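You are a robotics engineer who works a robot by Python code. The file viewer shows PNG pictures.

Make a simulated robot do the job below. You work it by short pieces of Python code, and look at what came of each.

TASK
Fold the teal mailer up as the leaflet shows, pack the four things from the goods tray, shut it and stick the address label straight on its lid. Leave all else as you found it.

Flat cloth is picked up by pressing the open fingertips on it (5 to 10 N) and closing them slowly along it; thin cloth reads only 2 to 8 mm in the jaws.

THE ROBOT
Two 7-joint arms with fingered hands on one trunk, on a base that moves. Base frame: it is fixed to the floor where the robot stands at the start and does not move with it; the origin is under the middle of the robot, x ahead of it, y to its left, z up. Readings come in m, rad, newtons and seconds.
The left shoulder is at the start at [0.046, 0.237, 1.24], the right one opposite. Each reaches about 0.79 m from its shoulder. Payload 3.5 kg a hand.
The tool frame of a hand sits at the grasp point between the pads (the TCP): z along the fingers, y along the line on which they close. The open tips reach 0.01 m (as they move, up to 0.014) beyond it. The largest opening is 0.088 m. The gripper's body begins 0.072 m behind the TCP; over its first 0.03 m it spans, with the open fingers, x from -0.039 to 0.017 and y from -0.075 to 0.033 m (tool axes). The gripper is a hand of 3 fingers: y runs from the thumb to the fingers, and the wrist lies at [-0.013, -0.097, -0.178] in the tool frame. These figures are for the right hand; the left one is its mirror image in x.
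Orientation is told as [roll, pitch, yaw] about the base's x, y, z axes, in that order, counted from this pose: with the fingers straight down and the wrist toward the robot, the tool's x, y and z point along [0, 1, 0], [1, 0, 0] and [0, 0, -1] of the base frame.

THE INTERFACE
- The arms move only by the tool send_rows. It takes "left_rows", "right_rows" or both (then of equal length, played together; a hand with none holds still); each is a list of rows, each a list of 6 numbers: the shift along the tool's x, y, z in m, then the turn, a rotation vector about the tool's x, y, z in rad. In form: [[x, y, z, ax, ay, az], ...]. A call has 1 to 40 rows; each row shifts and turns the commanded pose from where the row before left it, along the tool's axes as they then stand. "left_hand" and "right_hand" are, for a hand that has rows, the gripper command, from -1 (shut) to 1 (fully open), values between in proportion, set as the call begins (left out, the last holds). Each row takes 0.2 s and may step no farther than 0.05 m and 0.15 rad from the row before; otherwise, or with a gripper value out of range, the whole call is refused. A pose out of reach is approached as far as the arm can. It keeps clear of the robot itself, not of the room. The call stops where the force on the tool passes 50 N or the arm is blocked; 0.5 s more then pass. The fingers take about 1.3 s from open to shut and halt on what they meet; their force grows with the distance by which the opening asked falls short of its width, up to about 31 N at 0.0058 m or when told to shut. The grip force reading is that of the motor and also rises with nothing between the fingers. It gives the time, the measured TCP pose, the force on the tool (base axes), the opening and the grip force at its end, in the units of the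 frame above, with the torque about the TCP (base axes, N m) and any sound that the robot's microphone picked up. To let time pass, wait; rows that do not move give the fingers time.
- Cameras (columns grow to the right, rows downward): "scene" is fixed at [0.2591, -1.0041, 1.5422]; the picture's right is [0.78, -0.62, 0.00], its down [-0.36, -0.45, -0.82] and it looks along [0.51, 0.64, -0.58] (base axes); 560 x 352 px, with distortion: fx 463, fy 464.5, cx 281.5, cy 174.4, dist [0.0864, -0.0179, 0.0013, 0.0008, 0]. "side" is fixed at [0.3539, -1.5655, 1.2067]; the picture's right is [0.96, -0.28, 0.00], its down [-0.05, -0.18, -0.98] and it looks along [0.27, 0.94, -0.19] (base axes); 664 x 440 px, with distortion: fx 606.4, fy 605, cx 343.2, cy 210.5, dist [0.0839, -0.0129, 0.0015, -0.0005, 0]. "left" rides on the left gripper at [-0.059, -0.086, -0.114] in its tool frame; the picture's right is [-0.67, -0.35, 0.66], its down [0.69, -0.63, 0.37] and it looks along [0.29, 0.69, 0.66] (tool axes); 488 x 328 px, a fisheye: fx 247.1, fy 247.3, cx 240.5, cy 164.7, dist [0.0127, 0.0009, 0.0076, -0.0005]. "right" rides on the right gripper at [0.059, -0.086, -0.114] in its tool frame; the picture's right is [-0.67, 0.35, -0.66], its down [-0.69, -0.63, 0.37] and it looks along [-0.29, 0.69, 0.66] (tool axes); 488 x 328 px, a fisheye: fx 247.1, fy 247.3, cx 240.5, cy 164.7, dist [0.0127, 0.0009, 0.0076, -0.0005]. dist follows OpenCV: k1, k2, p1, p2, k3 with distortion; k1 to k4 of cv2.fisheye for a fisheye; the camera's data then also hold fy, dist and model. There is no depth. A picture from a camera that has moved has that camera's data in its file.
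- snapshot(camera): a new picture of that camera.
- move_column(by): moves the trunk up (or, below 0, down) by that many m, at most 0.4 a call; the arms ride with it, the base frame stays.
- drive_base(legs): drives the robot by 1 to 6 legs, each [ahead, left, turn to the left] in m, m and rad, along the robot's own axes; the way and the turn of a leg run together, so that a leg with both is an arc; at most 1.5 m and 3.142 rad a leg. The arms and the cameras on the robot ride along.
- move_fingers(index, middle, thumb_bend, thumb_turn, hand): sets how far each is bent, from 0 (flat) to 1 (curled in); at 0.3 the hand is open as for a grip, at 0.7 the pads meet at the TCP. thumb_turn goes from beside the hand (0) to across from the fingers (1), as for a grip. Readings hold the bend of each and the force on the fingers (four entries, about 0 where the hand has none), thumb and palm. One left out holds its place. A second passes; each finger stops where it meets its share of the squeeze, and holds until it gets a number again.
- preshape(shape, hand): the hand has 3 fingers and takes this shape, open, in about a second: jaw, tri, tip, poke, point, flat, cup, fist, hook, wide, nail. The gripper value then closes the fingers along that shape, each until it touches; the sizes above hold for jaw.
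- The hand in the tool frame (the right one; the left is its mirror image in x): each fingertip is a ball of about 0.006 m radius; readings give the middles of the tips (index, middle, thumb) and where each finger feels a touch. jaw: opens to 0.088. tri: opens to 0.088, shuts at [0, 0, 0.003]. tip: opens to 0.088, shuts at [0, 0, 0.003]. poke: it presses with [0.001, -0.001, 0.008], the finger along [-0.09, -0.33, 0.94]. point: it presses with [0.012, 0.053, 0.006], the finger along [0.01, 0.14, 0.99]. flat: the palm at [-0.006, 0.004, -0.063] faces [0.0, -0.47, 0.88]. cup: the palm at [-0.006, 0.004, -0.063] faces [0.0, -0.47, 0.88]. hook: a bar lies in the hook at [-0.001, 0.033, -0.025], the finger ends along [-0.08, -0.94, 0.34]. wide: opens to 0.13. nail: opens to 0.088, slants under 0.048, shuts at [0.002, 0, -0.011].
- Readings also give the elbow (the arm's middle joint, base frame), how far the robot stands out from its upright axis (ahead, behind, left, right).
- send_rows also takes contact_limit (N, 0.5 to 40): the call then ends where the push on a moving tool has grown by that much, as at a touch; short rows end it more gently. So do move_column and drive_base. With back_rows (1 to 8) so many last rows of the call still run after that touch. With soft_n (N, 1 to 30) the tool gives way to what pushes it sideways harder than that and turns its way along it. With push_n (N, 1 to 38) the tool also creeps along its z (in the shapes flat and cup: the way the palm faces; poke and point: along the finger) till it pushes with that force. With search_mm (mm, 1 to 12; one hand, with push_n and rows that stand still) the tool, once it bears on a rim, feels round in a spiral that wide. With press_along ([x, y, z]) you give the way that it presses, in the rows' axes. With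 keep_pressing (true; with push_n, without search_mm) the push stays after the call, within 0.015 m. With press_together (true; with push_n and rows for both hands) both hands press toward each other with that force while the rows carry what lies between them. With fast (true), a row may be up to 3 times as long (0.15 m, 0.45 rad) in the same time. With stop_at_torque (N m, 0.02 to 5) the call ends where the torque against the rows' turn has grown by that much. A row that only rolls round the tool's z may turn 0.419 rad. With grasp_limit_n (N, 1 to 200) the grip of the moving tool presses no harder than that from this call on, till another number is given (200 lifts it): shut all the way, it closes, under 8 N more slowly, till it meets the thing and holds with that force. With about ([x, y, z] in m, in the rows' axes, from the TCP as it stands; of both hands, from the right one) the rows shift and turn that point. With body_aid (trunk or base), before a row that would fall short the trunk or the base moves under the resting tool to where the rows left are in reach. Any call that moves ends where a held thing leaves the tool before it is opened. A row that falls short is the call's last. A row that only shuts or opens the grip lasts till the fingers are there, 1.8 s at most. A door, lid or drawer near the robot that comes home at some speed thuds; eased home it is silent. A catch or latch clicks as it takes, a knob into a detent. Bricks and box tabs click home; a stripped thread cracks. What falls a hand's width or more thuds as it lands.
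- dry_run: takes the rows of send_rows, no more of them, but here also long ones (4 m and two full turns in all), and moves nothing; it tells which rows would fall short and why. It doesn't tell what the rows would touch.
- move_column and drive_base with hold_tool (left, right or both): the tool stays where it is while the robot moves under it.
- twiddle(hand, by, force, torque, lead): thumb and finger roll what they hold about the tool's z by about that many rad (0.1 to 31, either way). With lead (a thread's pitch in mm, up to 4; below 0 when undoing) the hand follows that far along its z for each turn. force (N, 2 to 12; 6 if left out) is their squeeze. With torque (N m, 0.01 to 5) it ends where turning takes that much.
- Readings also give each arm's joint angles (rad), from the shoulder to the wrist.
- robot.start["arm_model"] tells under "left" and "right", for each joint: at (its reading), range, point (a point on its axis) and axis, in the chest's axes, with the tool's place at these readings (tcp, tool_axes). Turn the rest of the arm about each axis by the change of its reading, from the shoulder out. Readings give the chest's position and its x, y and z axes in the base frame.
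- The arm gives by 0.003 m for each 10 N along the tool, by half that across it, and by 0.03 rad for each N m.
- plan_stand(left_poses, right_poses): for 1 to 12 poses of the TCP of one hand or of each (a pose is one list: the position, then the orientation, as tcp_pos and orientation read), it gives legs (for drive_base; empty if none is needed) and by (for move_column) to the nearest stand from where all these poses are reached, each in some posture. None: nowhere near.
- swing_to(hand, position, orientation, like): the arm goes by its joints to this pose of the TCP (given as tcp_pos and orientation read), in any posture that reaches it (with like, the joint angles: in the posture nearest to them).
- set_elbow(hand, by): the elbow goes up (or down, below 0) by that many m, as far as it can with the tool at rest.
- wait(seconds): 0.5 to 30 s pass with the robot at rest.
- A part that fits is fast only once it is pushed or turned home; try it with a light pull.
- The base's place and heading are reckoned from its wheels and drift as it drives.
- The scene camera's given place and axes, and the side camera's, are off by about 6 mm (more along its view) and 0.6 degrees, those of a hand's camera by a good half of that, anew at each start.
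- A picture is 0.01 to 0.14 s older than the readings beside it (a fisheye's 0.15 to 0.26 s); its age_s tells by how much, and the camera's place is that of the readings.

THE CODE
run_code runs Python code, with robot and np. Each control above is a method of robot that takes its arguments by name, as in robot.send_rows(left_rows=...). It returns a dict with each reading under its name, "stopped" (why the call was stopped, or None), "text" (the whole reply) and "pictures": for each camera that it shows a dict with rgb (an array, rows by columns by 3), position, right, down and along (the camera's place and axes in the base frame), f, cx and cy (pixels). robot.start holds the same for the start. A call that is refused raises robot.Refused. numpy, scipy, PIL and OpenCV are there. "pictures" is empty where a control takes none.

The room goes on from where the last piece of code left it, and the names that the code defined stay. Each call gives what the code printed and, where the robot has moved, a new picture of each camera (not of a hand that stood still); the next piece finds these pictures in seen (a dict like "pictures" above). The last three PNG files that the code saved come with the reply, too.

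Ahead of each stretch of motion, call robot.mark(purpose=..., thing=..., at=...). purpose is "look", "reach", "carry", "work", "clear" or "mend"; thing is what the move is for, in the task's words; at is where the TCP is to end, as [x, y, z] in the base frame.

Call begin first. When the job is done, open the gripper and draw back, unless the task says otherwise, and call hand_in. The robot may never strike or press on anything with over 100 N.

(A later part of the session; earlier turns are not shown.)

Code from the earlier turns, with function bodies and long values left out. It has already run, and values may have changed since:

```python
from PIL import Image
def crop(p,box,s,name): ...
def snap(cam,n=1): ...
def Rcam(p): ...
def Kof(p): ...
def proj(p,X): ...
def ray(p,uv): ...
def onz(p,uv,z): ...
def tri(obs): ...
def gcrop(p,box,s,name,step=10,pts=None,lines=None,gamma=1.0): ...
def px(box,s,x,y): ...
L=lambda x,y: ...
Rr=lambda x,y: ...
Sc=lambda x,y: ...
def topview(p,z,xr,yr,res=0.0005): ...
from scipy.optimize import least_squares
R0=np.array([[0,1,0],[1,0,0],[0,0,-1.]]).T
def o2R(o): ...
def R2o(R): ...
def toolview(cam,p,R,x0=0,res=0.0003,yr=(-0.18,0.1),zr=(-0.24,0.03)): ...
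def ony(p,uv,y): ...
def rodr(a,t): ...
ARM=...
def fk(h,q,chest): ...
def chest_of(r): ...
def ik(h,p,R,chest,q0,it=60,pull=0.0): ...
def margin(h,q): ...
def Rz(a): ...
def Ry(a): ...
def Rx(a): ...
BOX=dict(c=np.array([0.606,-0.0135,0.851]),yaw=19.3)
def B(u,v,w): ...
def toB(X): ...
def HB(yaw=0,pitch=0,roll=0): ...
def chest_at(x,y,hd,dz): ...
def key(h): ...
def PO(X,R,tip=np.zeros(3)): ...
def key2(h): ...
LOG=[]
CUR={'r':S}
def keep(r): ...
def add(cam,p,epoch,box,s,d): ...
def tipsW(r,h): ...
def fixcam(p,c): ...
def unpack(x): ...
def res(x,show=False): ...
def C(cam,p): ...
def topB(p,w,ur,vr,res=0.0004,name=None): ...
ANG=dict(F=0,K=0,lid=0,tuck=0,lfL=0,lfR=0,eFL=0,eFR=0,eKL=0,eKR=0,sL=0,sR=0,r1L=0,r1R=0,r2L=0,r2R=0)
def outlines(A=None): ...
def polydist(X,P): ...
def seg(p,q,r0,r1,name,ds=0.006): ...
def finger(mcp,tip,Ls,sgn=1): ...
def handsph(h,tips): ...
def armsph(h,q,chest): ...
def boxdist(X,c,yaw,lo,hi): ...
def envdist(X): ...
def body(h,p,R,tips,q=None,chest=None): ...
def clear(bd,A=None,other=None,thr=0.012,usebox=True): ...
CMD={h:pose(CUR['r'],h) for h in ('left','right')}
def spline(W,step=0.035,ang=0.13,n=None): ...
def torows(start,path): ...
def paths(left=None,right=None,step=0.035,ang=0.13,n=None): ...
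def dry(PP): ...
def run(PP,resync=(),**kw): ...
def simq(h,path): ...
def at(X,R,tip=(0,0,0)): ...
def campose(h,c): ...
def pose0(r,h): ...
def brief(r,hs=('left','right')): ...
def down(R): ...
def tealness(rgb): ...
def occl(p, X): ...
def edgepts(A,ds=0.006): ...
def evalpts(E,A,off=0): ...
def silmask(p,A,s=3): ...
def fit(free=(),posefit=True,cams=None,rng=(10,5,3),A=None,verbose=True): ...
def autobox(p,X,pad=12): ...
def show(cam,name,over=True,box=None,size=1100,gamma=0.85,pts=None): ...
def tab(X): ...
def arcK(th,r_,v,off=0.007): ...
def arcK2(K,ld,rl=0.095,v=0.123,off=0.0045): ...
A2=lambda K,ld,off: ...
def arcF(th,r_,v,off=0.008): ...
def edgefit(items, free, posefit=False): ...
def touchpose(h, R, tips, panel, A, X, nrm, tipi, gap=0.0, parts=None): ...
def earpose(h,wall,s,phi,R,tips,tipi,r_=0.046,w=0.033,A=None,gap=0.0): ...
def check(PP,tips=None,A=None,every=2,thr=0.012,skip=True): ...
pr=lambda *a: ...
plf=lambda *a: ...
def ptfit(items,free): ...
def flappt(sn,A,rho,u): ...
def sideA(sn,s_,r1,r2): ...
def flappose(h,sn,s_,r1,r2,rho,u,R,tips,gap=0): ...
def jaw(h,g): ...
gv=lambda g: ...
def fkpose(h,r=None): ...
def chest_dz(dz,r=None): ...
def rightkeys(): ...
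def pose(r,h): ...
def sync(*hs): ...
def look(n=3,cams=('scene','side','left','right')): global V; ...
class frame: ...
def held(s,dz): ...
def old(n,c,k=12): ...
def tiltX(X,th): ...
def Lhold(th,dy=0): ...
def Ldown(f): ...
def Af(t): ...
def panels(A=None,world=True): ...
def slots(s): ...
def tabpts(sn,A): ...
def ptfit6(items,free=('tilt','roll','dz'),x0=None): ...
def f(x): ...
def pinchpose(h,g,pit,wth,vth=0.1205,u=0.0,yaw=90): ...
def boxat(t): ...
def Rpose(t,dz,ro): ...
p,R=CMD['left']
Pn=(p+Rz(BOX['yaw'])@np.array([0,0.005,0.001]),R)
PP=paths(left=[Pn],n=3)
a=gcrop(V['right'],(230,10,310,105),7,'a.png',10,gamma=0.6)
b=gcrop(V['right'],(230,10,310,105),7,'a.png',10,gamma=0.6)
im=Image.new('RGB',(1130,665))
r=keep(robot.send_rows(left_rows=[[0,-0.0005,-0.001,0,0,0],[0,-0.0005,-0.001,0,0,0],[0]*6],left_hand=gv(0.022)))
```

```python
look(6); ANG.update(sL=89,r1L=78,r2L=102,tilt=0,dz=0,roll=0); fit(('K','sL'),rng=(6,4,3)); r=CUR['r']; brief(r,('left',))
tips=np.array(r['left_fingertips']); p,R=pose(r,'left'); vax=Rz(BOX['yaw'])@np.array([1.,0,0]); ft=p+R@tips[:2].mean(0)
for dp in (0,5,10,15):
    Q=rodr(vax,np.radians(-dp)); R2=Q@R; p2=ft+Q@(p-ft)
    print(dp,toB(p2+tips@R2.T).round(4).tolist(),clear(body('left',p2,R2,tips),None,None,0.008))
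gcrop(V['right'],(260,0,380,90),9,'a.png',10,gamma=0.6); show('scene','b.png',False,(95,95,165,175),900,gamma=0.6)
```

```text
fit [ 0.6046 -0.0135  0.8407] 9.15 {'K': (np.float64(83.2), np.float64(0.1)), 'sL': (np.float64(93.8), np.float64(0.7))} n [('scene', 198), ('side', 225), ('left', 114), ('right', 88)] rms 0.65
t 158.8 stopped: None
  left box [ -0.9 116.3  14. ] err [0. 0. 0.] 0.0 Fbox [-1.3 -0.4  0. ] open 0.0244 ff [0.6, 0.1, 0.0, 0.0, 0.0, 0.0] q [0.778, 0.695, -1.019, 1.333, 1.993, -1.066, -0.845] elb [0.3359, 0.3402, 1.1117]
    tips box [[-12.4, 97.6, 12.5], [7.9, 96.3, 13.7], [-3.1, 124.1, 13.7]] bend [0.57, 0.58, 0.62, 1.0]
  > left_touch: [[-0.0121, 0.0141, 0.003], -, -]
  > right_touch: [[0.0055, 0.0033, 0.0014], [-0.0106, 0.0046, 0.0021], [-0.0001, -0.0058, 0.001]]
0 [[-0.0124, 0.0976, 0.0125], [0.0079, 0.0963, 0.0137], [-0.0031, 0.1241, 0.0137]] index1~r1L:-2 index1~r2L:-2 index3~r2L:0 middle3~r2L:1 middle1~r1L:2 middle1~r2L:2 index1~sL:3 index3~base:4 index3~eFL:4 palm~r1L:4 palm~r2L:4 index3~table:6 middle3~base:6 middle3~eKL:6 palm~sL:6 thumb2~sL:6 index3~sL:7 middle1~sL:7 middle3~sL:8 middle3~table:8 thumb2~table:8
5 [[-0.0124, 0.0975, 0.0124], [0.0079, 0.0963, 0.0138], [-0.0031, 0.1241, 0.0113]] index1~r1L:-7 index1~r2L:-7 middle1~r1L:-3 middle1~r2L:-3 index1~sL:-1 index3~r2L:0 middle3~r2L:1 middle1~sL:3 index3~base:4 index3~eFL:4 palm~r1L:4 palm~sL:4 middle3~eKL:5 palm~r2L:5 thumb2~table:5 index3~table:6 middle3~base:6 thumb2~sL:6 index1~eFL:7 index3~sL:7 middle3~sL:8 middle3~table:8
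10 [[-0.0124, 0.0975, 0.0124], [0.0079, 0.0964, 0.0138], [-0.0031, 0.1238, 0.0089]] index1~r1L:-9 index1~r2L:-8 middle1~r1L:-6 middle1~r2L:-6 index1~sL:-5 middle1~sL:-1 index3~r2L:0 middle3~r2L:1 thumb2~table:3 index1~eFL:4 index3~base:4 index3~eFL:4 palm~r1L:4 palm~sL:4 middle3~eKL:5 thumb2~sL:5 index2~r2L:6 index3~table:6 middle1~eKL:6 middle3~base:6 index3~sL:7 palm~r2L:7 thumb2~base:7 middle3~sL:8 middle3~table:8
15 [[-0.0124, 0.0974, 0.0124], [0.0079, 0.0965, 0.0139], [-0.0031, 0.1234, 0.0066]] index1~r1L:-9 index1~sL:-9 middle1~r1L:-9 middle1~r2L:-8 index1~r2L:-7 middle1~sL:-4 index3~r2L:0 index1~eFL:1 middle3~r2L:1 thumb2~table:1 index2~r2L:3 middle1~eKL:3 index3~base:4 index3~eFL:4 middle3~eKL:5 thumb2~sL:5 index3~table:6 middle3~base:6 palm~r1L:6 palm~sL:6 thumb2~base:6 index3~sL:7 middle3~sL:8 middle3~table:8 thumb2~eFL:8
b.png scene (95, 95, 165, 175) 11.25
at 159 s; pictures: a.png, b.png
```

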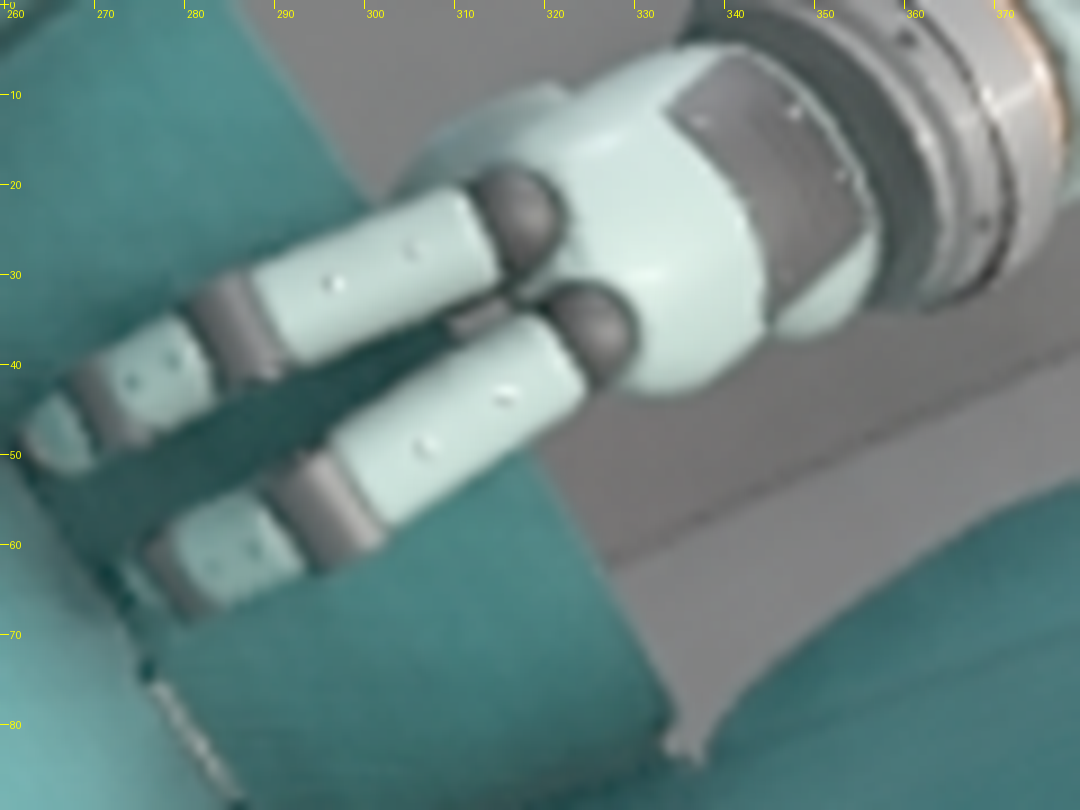

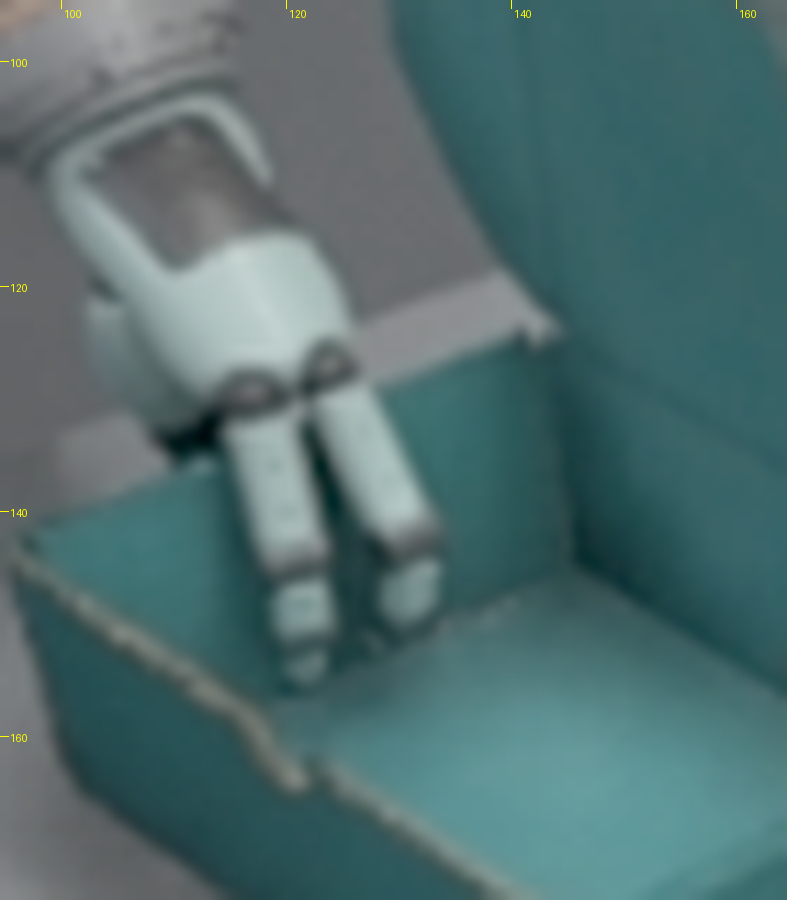

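```python
r=keep(robot.send_rows(left_rows=[[0,0.0045,-0.004,0,0,0]])); sync('left'); brief(r,('left',))
look(10,('right',)); gcrop(V['right'],(220,0,350,115),8,'a.png',10,gamma=0.6)
```

```text
t 159.5 stopped: None
  left box [ -0.4 111.2  19. ] err [0. 0. 0.] 0.0 Fbox [-0.  -0.7 -0.8] open 0.0235 ff [0.0, 0.0, 0.0, 0.0, 0.0, 0.0] q [0.789, 0.693, -1.023, 1.344, 1.988, -1.068, -0.826] elb [0.3366, 0.3376, 1.1161]
    tips box [[-9.8, 93.3, 17.5], [9.2, 92.6, 18.1], [-2.0, 121.7, 17.4]] bend [0.59, 0.59, 0.62, 1.0]
  > right_touch: [[0.005, 0.0033, 0.0025], [-0.0098, 0.004, 0.0019], [-0.0005, -0.0063, 0.001]]
at 159 s; pictures: scene, left, side, a.png
```

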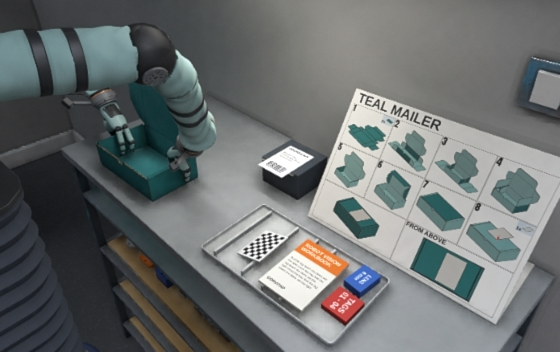

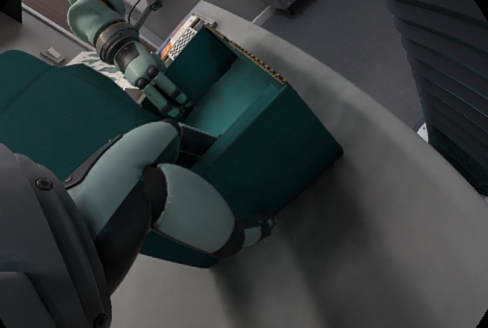

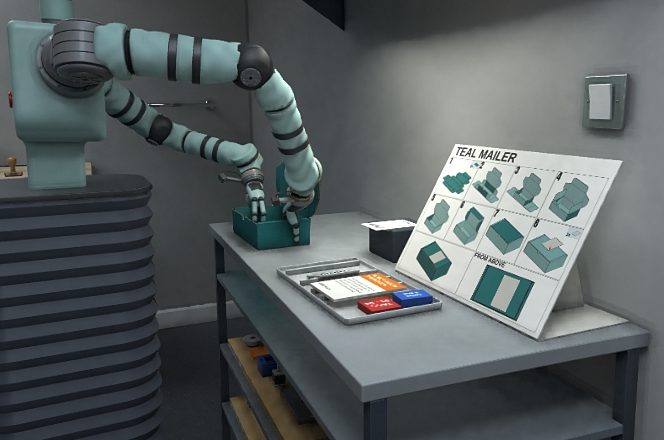

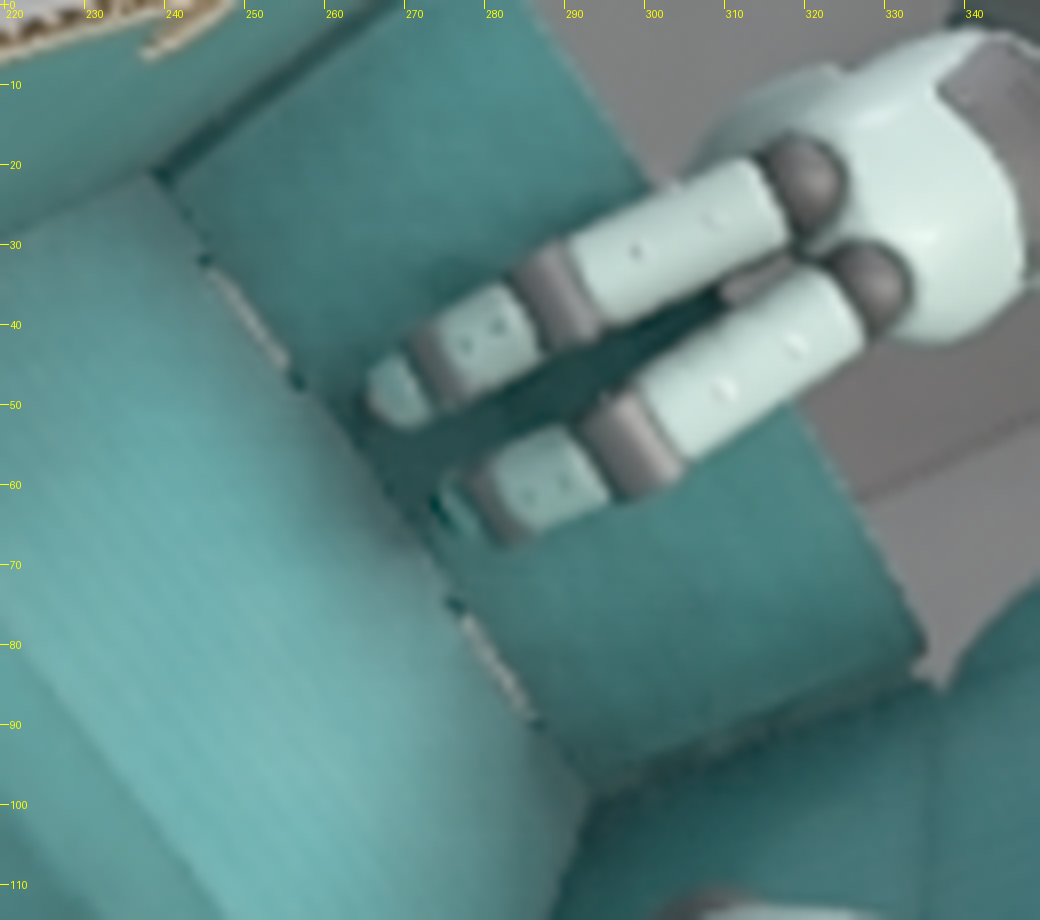

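```python
r=CUR['r']; tips=np.array(r['left_fingertips']); ft=tips[:2].mean(0); p,R=CMD['left']; R2=HB(-90,-2)
Ptop=at(B(0.0,0.1055,0.0800),R2,ft)
W=[(p+Rz(BOX['yaw'])@np.array([0,-0.001,0.045]),R),at(B(0.0,0.097,0.085),R2,ft),at(B(0.0,0.1055,0.085),R2,ft),Ptop]
PP=paths(left=W,step=0.016); print(len(PP['left'])); check(PP,every=1,thr=0.004)
robot.mark(purpose='mend',thing='press the left rolled wall home',at=[float(x) for x in Ptop[0]])
r=run(PP)
r=keep(robot.send_rows(left_rows=[[0,0,0.002,0,0,0]]*2+[[0]*6]*3,push_n=13)); sync('left'); brief(r)
look(10,('right','left')); gcrop(V['right'],(220,0,380,115),7,'a.png',10,gamma=0.6); gcrop(V['left'],(140,100,380,300),5,'b.png',10,gamma=0.6)
```

```text
6
0 left m0.87 e0.000 index3~r2L:4
0  (still) right index3~eKR:-5 middle3~r2R:-5 index3~r2R:-4 middle3~eKR:-4 index3~sR:-2 middle3~sR:-1 index2~r2R:2 thumb2~sR:3 index1~r1R:4 index1~r2R:4
1 left m0.88 e0.000 index3~r2L:3 middle3~r2L:4
1  (still) right index3~eKR:-5 middle3~r2R:-5 index3~r2R:-4 middle3~eKR:-4 index3~sR:-2 middle3~sR:-1 index2~r2R:2 thumb2~sR:3 index1~r1R:4 index1~r2R:4
2 left m0.88 e0.000 index3~r2L:2 middle3~r2L:3
2  (still) right index3~eKR:-5 middle3~r2R:-5 index3~r2R:-4 middle3~eKR:-4 index3~sR:-2 middle3~sR:-1 index2~r2R:2 thumb2~sR:3 index1~r1R:4 index1~r2R:4
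3 left m0.89 e0.000 index3~r1L:3 index3~r2L:3
3  (still) right index3~eKR:-5 middle3~r2R:-5 index3~r2R:-4 middle3~eKR:-4 index3~sR:-2 middle3~sR:-1 index2~r2R:2 thumb2~sR:3 index1~r1R:4 index1~r2R:4
4 left m0.89 e0.000 
4  (still) right index3~eKR:-5 middle3~r2R:-5 index3~r2R:-4 middle3~eKR:-4 index3~sR:-2 middle3~sR:-1 index2~r2R:2 thumb2~sR:3 index1~r1R:4 index1~r2R:4
5 left m0.89 e0.000 
5  (still) right index3~eKR:-5 middle3~r2R:-5 index3~r2R:-4 middle3~eKR:-4 index3~sR:-2 middle3~sR:-1 index2~r2R:2 thumb2~sR:3 index1~r1R:4 index1~r2R:4
t 161.7 stopped: None
  left box [ -0.  122.3  81.8] err [-0.  -1.4 -0.1] 0.5 Fbox [-0.5  0.7  0.2] open 0.0234 ff [0.0, 0.0, 0.1, 0.0, 0.0, 0.0] q [0.871, 0.82, -1.026, 1.531, 1.99, -1.126, -0.632] elb [0.3397, 0.3627, 1.1531]
    tips box [[-4.9, 105.4, 78.9], [9.1, 105.3, 79.3], [0.0, 139.2, 79.5]] bend [0.6, 0.6, 0.59, 1.0]
  > right_touch: [[0.0046, 0.0039, 0.0028], [-0.0081, 0.0035, 0.0021], [0.0006, -0.0063, 0.0007]]
t 163.2 stopped: None
  left box [  0.7 119.8  76.5] err [0. 0. 0.] 0.0 Fbox [ 0.6  1.3 14.6] open 0.0224 ff [9.5, 4.8, 0.0, 0.1, 0.0, 0.0] q [0.857, 0.801, -1.021, 1.506, 1.988, -1.115, -0.661] elb [0.3416, 0.361, 1.1487]
    tips box [[-3.6, 102.8, 74.5], [9.4, 103.2, 74.8], [0.8, 136.7, 74.0]] bend [0.6, 0.61, 0.59, 1.0]
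  right box [  30.7 -112.    17.5] err [-0.3  0.3  2.2] 0.3 Fbox [ 2.2 -0.3  2.6] open 0.0054 ff [18.8, 9.1, 0.1, 0.0, 27.7, 0.0] q [1.518, 0.586, -2.302, 1.278, 0.225, 0.443, 0.845] elb [0.5239, -0.33, 1.2636]
    tips box [[26.7, -106.2, 13.2], [38.7, -104.8, 16.4], [30.9, -120.9, 16.7]] bend [0.7, 0.7, 0.65, 1.0]
  > left_touch: [[-0.0057, 0.0167, 0.0098], [0.0053, 0.0142, 0.0087], -]
  > right_touch: [[0.0051, 0.0031, 0.0033], [-0.0086, 0.0042, 0.002], [0.0005, -0.0067, 0.0011]]
  > heard: click, click
at 163 s; pictures: scene, left, side, a.png, b.png
```

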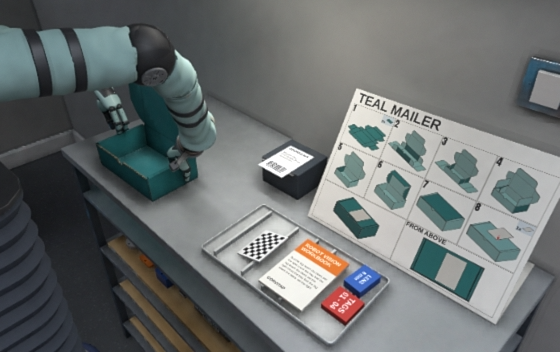

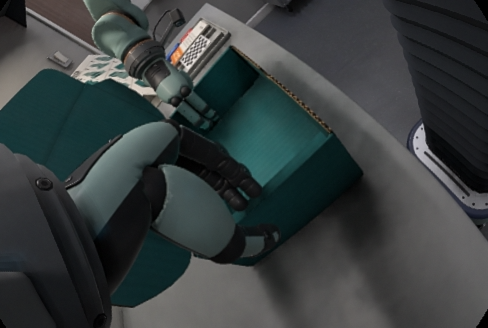

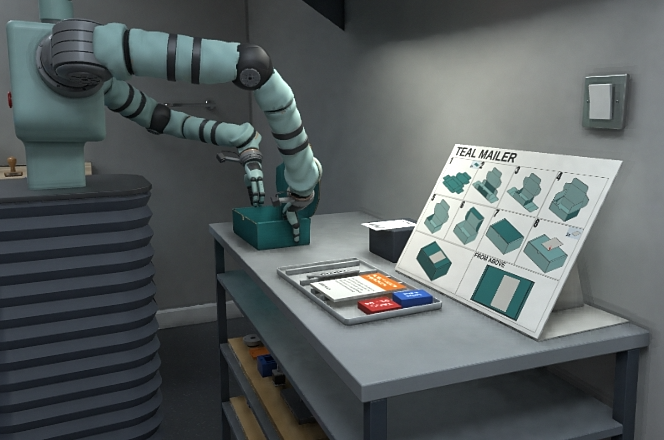

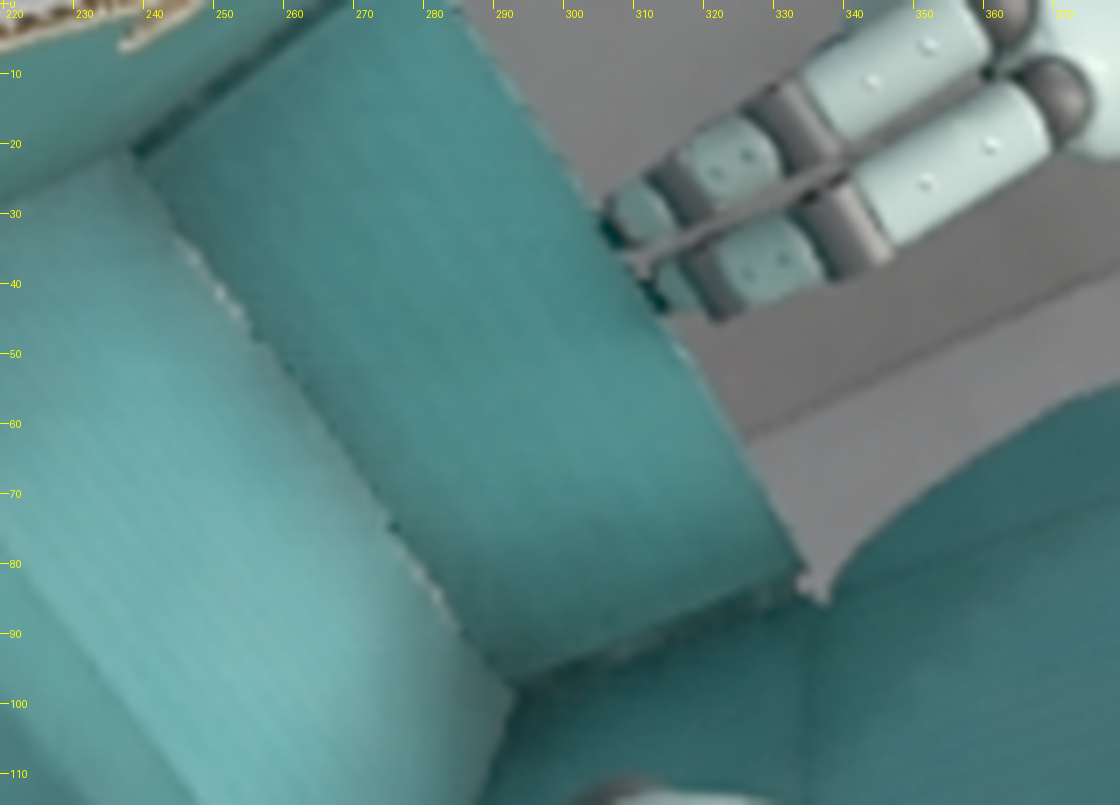

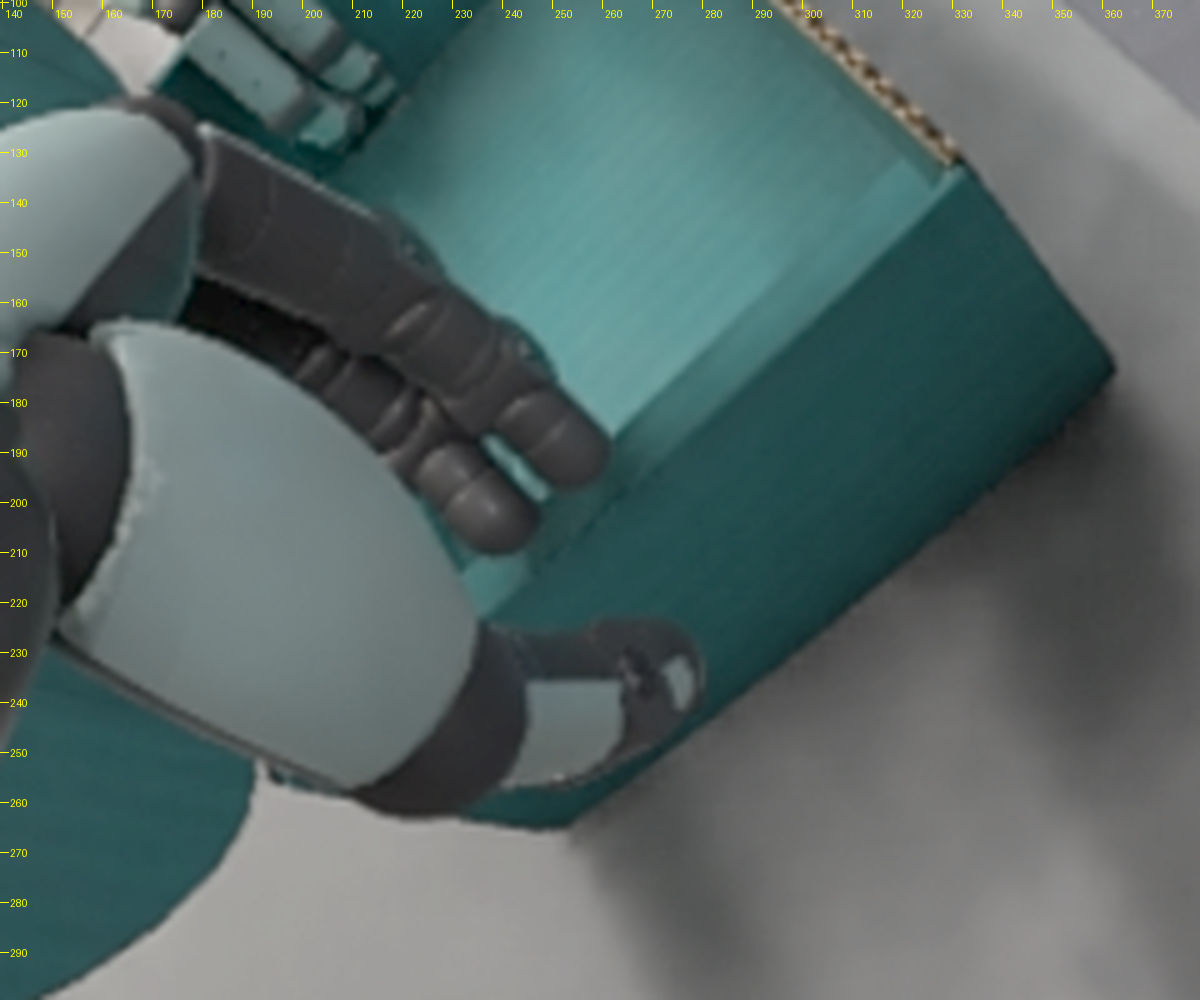

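```python
ANG.update(sL=91,r1L=88,r2L=91,sR=91,r1R=88,r2R=91)
look(12)
gcrop(V['scene'],(195,195,400,352),6,'a.png',10,gamma=0.9); gcrop(V['side'],(270,250,450,332),7,'b.png',10,gamma=0.9); gcrop(V['left'],(155,10,245,90),11,'c.png',10,gamma=0.9)
```

```text
at 163 s; pictures: a.png, b.png, c.png
```

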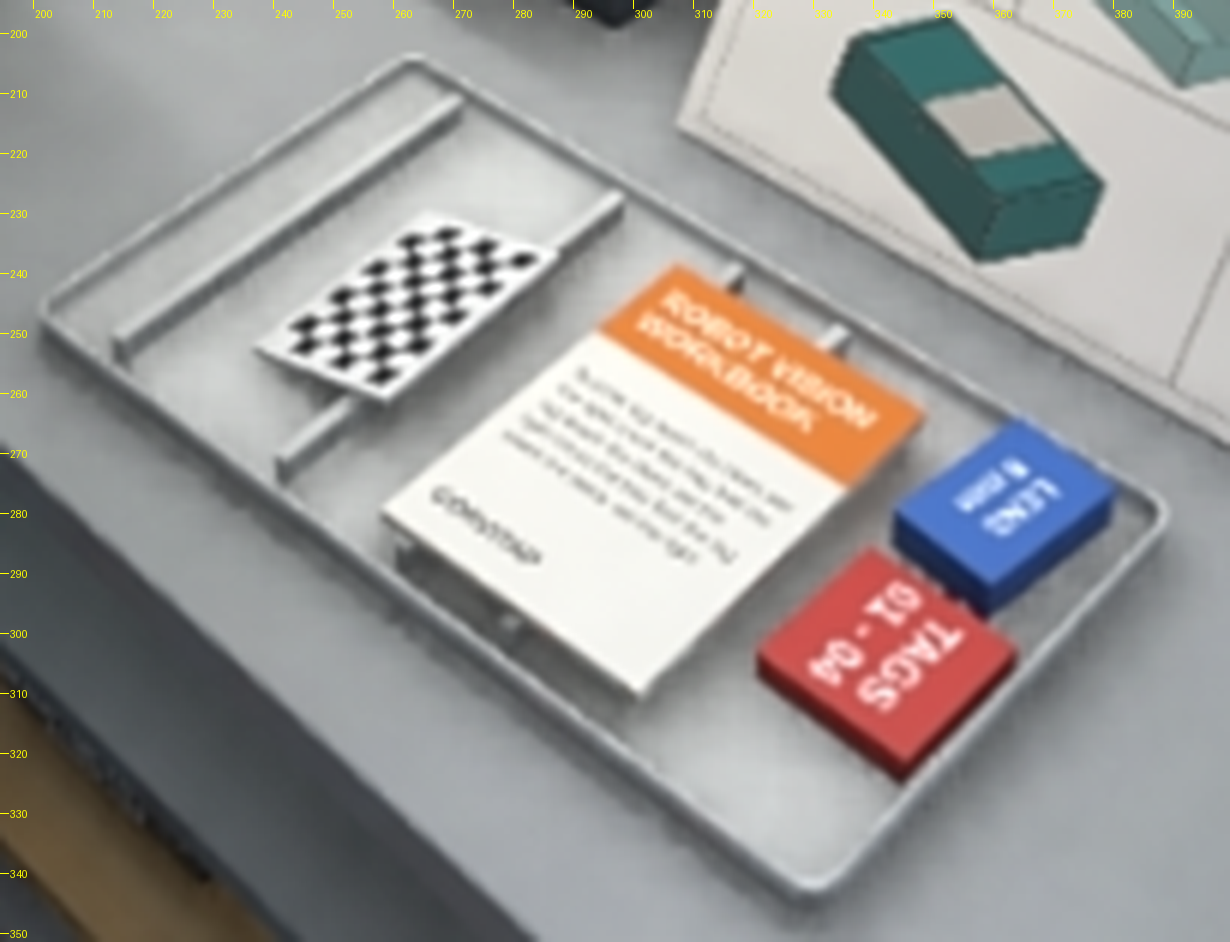

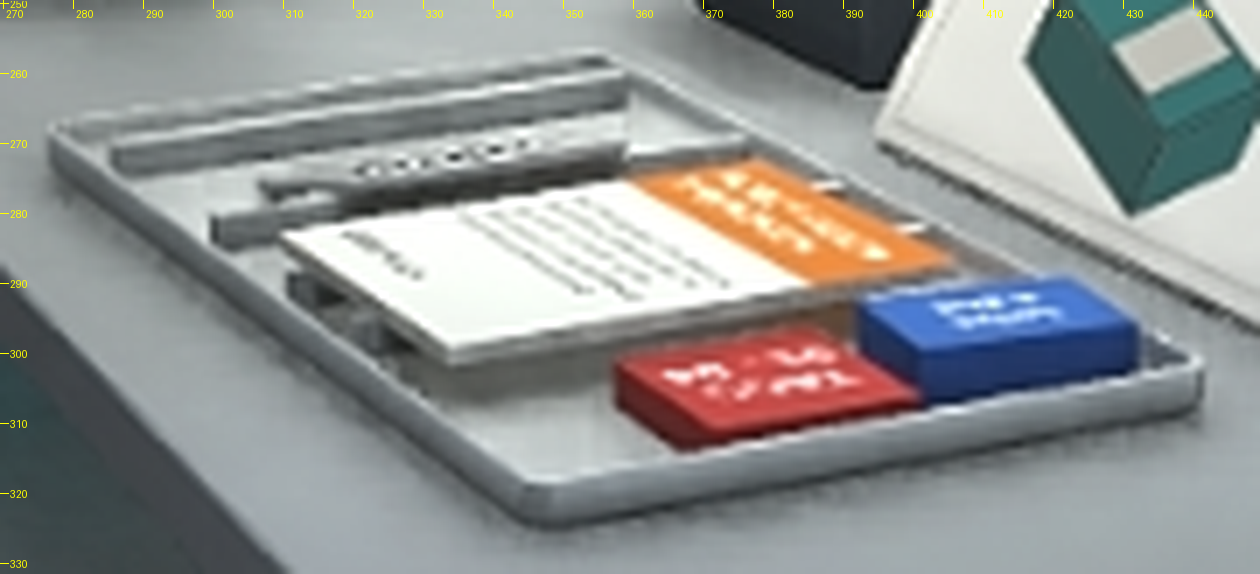

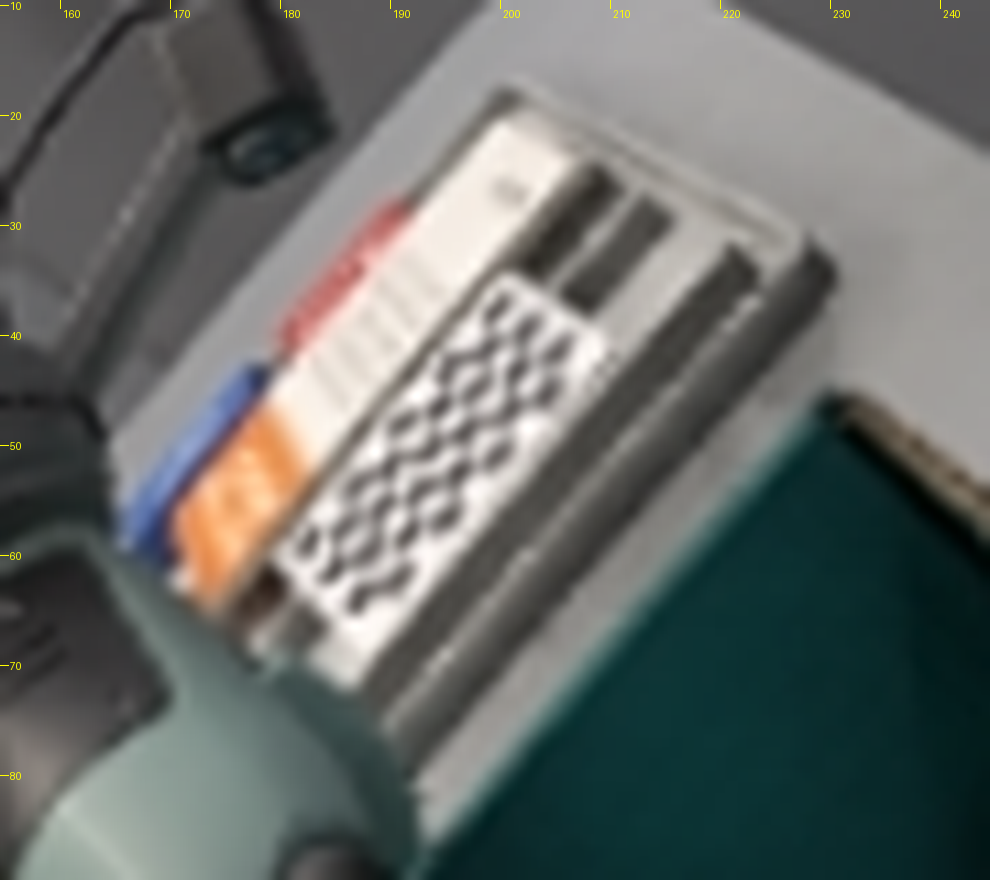

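```python
sc=lambda x,y:(195+x/6-.5,195+y/6-.5); sd=lambda x,y:(270+x/7-.5,250+y/7-.5)
OBS={'book':([(381,511),(678,262),(927,411),(638,694)],[(278,233),(757,159),(955,257),(447,351)]),
'red':([(757,648),(871,546),(1018,649),(903,763)],[(614,357),(815,327),(921,392),(697,420)]),
'blue':([(894,503),(1019,417),(1117,485),(991,578)],[(856,295),(1068,275),(1139,322),(920,346)]),
'card':([(254,347),(428,210),(562,254),(384,402)],[(259,178),None,(627,141),(333,175)]),
'tray':([(33,312),(412,50),(1180,512),(812,893)],[(42,128),(600,52),(1215,362),(530,487)])}
SG=np.array([[-1,1],[1,1],[1,-1],[-1,-1.]]); G={}
def rect(x): return (np.c_[SG*x[4:6]/2,np.zeros(4)]@(Rz(x[3])@Rx(x[6])).T)+x[:3]
for k,(a,b) in OBS.items():
    def f(x):
        X=rect(x); e=[proj(V['scene'],X)-[sc(*q) for q in a]]+[proj(V['side'],X[i])-sd(*q) for i,q in enumerate(b) if q]
        return np.r_[np.concatenate(e).ravel(),x[6]*(0.001 if k=='card' else 10)]
    s_=least_squares(f,np.array([0.7,-0.5,0.86,8,0.1,0.06,0]),x_scale=[.01,.01,.01,5,.01,.01,5]); x=s_.x; G[k]=x
    print(k,'c',x[:2].round(4),'h',round(x[2]-BOX['c'][2],4),'yaw',round(x[3],1),'size',x[4:6].round(4),'roll',round(x[6],1),'rms',np.sqrt(np.mean(s_.fun**2)).round(2)); print(rect(x).round(3).tolist())
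```

```text
book c [ 0.6818 -0.5425] h 0.0224 yaw 10.6 size [0.1482 0.1035] roll 0.0 rms 0.4
[[0.599, -0.505, 0.863], [0.745, -0.478, 0.863], [0.764, -0.58, 0.863], [0.618, -0.607, 0.863]]
red c [ 0.6894 -0.6378] h 0.0185 yaw 6.5 size [0.0564 0.0545] roll -0.0 rms 0.57
[[0.658, -0.614, 0.859], [0.714, -0.608, 0.859], [0.72, -0.662, 0.859], [0.664, -0.668, 0.859]]
blue c [ 0.7584 -0.6199] h 0.0225 yaw 2.1 size [0.0588 0.0396] roll -0.0 rms 0.38
[[0.728, -0.601, 0.863], [0.787, -0.599, 0.863], [0.788, -0.639, 0.863], [0.73, -0.641, 0.863]]
card c [ 0.6644 -0.4311] h 0.0171 yaw 10.6 size [0.0901 0.0626] roll -14.4 rms 0.53
[[0.615, -0.41, 0.85], [0.703, -0.393, 0.85], [0.714, -0.453, 0.866], [0.626, -0.469, 0.866]]
tray c [ 0.6829 -0.5018] h 0.0137 yaw 9.4 size [0.188  0.3352] roll -0.0 rms 0.48
[[0.563, -0.352, 0.854], [0.748, -0.321, 0.854], [0.803, -0.652, 0.854], [0.618, -0.683, 0.854]]
at 163 s; pictures: none, as the robot has not moved
```

```python
robot.mark(purpose='clear',thing='right side wall of the teal mailer',at=[float(x) for x in B(0.02,-0.108,0.085)])
p,R=CMD['right']; P1_=(p+np.array([0,0,0.001]),R)
r=run({'right':[P1_]*3},right_hand=gv(0.024)); brief(r,('left',))
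look(10); fit(('K','sR'),rng=(6,4,3)); gcrop(V['left'],(160,30,290,150),8,'a.png',10,gamma=0.5); gcrop(V['right'],(100,0,380,260),4,'b.png',10,gamma=0.7)
```

```text
t 164.9 stopped: None
  right box [  31.7 -112.2   17. ] err [0.7 0.1 0.7] 0.5 Fbox [-1.1 -0.   0.3] open 0.0243 ff [0.1, 0.0, 0.0, 0.1, 0.0, 0.0] q [1.517, 0.583, -2.304, 1.271, 0.225, 0.447, 0.848] elb [0.5235, -0.3334, 1.2639]
    tips box [[28.3, -95.1, 13.6], [41.3, -94.0, 14.8], [31.2, -129.8, 14.5]] bend [0.6, 0.59, 0.59, 1.0]
  > left_touch: [[-0.0042, 0.0173, 0.0093], [0.0065, 0.0146, 0.0084], -]
t 164.9 stopped: None
  left box [  1.8 121.2  77. ] err [1.1 1.4 0.5] 0.2 Fbox [ 1.1  2.5 14.5] open 0.0223 ff [6.0, 8.6, 0.0, 0.0, 0.0, 0.0] q [0.857, 0.803, -1.019, 1.506, 1.986, -1.115, -0.661] elb [0.3397, 0.3632, 1.1471]
    tips box [[-2.8, 104.1, 73.7], [11.2, 104.4, 74.5], [1.9, 138.1, 74.5]] bend [0.6, 0.61, 0.59, 1.0]
  > left_touch: [[-0.0042, 0.0173, 0.0093], [0.0065, 0.0146, 0.0084], -]
fit [ 0.6064 -0.0163  0.8407] 9.14 {'K': (np.float64(83.0), np.float64(0.1)), 'sR': (np.float64(94.0), np.float64(1.0))} n [('scene', 222), ('side', 236), ('left', 177), ('right', 144)] rms 0.65
at 165 s; pictures: scene, right, side, a.png, b.png
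```

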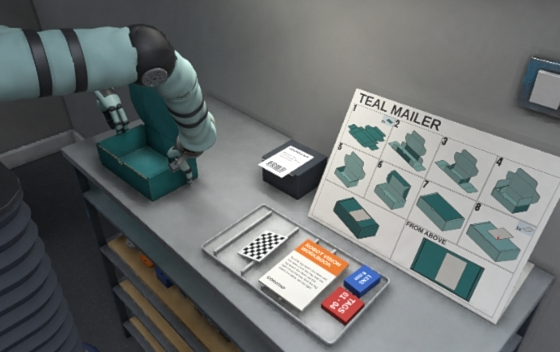

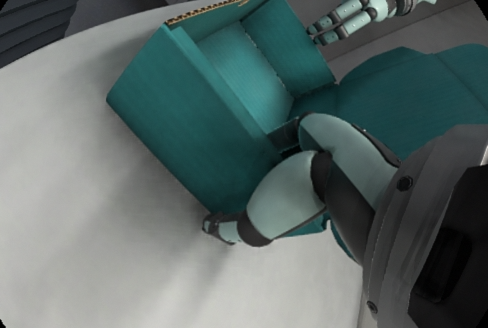

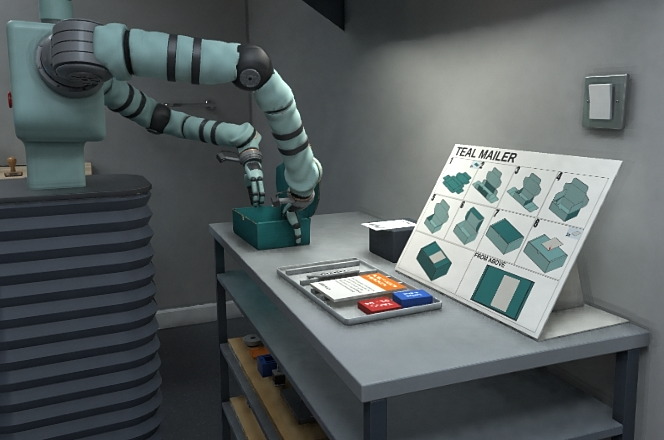

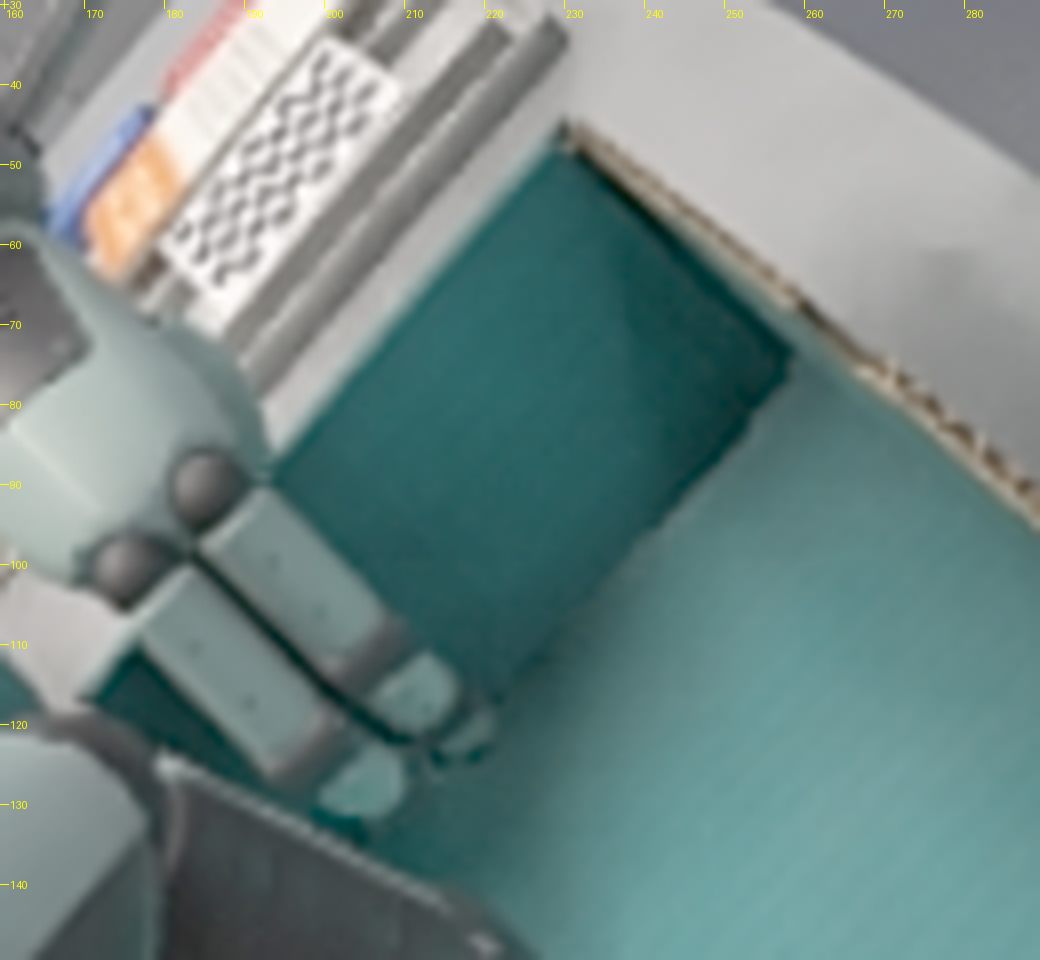

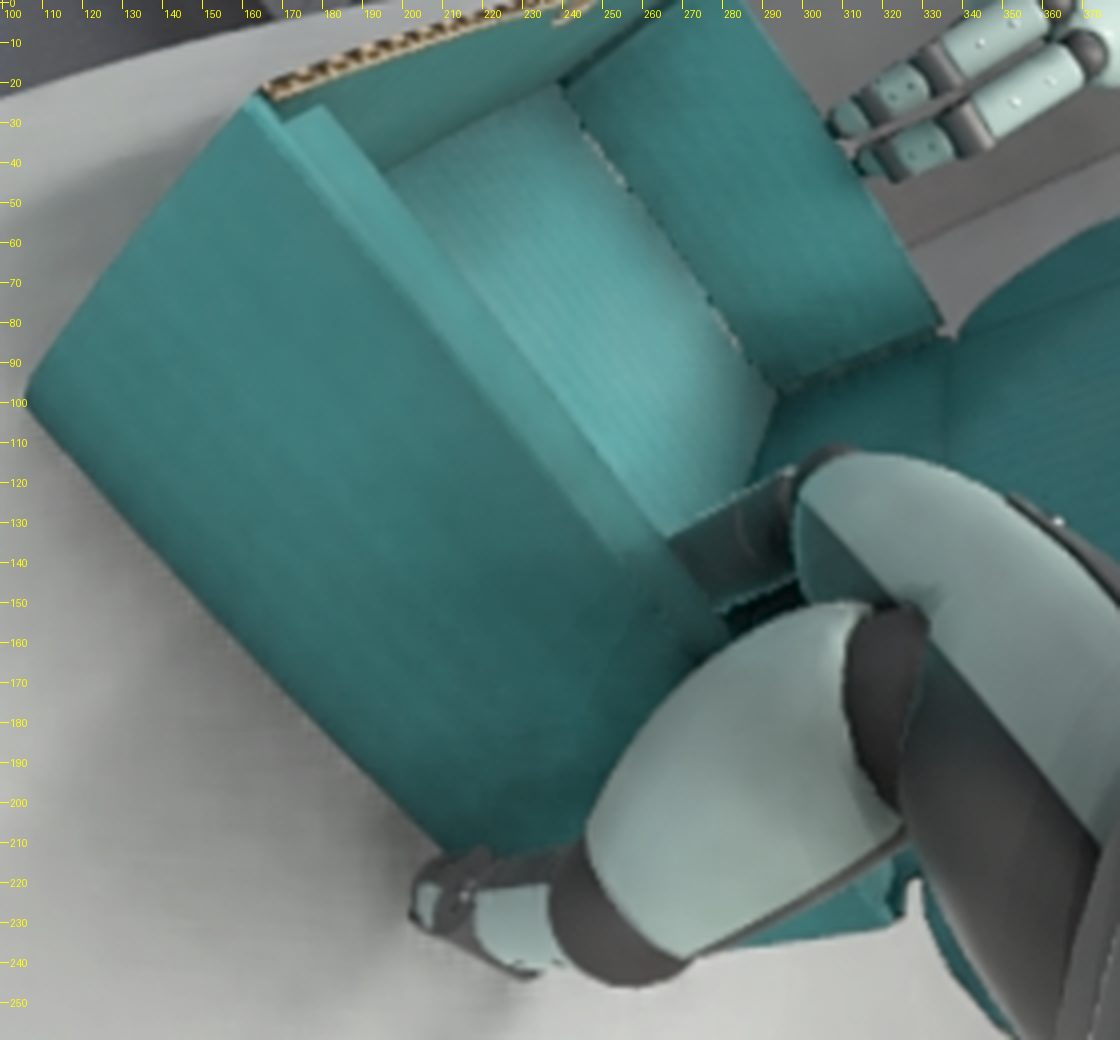

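```python
Z0=BOX['c'][2]
def HW(yaw,pitch=0,roll=0): return Rz(yaw)@Ry(pitch)@Rx(roll)@R0
r=CUR['r']; qR=np.array(r['right_joint angles'])
def bestik(h,p,R,ch,seeds):
    out=[]
    for q0 in seeds:
        q,e=ik(h,p,R,ch,q0,it=120,pull=0.05)
        if e<0.001: out.append((margin(h,q),q))
    return max(out,key=lambda x:x[0]) if out else (None,None)
seeds=[qR,np.array(LOG[49]['right_joint angles']),np.array([0.6,0.5,-0.6,1.3,1.0,-1.0,1.0]),np.array([0.6,0.3,0.2,1.3,1.5,-1.0,2.0]),np.array([0.6,0.3,0.2,1.3,-1.5,1.0,-1.0])]
for dz in (-0.06,-0.10,-0.14):
    ch=chest_dz(dz); print('dz',dz)
    for nm,c,yws in (('book',G['book'],(100.6,-79.4)),('blue',G['blue'],(92,-88,2)),('red',G['red'],(6.5,)),('card',G['card'],(10.6,))):
        for yw in yws:
            m,q=bestik('right',np.r_[c[:2],Z0+0.015],HW(yw),ch,seeds); print('  ',nm,yw,None if m is None else (round(m,2),q.round(2)))
    for v in (0,0.04,-0.04):
        m,q=bestik('right',B(0,v,0.02),HB(0,-15),ch,seeds); print('   box',v,round(m,2),q.round(2))
print(ARM['right']['rng'].round(2).tolist())
topview(V['scene'],Z0+0.0185,(0.55,0.83),(-0.70,-0.30),0.00035).save('a.png')
```

```text
dz -0.06
   book 100.6 None
   book -79.4 (np.float64(0.77), array([ 0.4 ,  0.77, -0.07,  1.42,  0.84, -2.09,  2.22]))
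   blue 92 None
   blue -88 (np.float64(0.47), array([ 0.97,  0.53,  0.89,  0.5 , -0.5 , -1.42,  1.59]))
   blue 2 (np.float64(0.65), array([ 0.67,  1.14, -0.64,  0.68,  1.92, -0.8 , -0.29]))
   red 6.5 (np.float64(0.97), array([ 0.31,  0.87,  0.39,  1.01,  1.39, -1.29, -0.26]))
   card 10.6 (np.float64(0.77), array([ 0.12,  0.71,  0.12,  1.74,  1.11, -1.38,  0.4 ]))
   box 0 0.69 [ 0.87  0.42 -1.25  1.82  0.52 -1.8   2.04]
   box 0.04 0.7 [ 0.91  0.3  -1.26  1.71  0.53 -1.83  2.07]
   box -0.04 0.62 [ 0.42  0.26 -0.77  1.89  0.19 -1.62  1.41]
dz -0.1
   book 100.6 (np.float64(0.19), array([ 1.13,  1.04, -1.65,  0.22, -1.16,  2.09,  0.1 ]))
   book -79.4 (np.float64(0.59), array([ 0.41,  0.82, -0.01,  1.55,  0.99, -2.27,  2.3 ]))
   blue 92 None
   blue -88 (np.float64(0.77), array([ 0.95,  0.48,  0.85,  0.8 , -0.32, -1.63,  1.52]))
   blue 2 (np.float64(0.86), array([ 0.61,  1.26, -0.55,  0.89,  1.86, -0.86, -0.11]))
   red 6.5 (np.float64(1.11), array([ 0.29,  0.91,  0.46,  1.15,  1.43, -1.42, -0.13]))
   card 10.6 (np.float64(0.66), array([ 0.13,  1.16, -0.13,  1.86,  1.22, -1.12,  0.68]))
   box 0 0.58 [ 0.56  0.19 -0.82  1.93  0.29 -1.86  1.54]
   box 0.04 0.67 [ 1.03  0.34 -1.26  1.84  0.7  -2.    2.17]
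   box -0.04 0.49 [ 0.52  0.3  -0.78  2.02  0.34 -1.83  1.51]
dz -0.14
   book 100.6 (np.float64(0.61), array([ 1.03,  1.28, -1.07,  0.65, -1.54,  2.03,  0.36]))
   book -79.4 (np.float64(0.54), array([ 0.76,  0.14,  0.83,  1.67, -0.1 , -2.04,  1.29]))
   blue 92 None
   blue -88 (np.float64(0.89), array([ 0.96,  0.49,  0.8 ,  0.98, -0.17, -1.82,  1.51]))
   blue 2 (np.float64(1.0), array([ 0.57,  1.36, -0.44,  1.03,  1.84, -0.93,  0.  ]))
   red 6.5 (np.float64(1.22), array([ 0.28,  0.95,  0.53,  1.25,  1.48, -1.54, -0.02]))
   card 10.6 (np.float64(0.57), array([ 0.11,  1.27, -0.04,  1.95,  1.32, -1.16,  0.75]))
   box 0 0.48 [ 0.63  0.17 -0.78  2.04  0.4  -2.05  1.57]
   box 0.04 0.57 [ 1.16  0.38 -1.25  1.95  0.9  -2.17  2.3 ]
   box -0.04 0.39 [ 0.59  0.28 -0.73  2.13  0.46 -2.03  1.54]
[[-1.15, 2.97], [-0.4, 2.57], [-2.57, 2.57], [0.03, 2.51], [-2.86, 2.86], [-2.86, 2.86], [-3.0, 3.0]]
at 165 s; pictures: a.png
```

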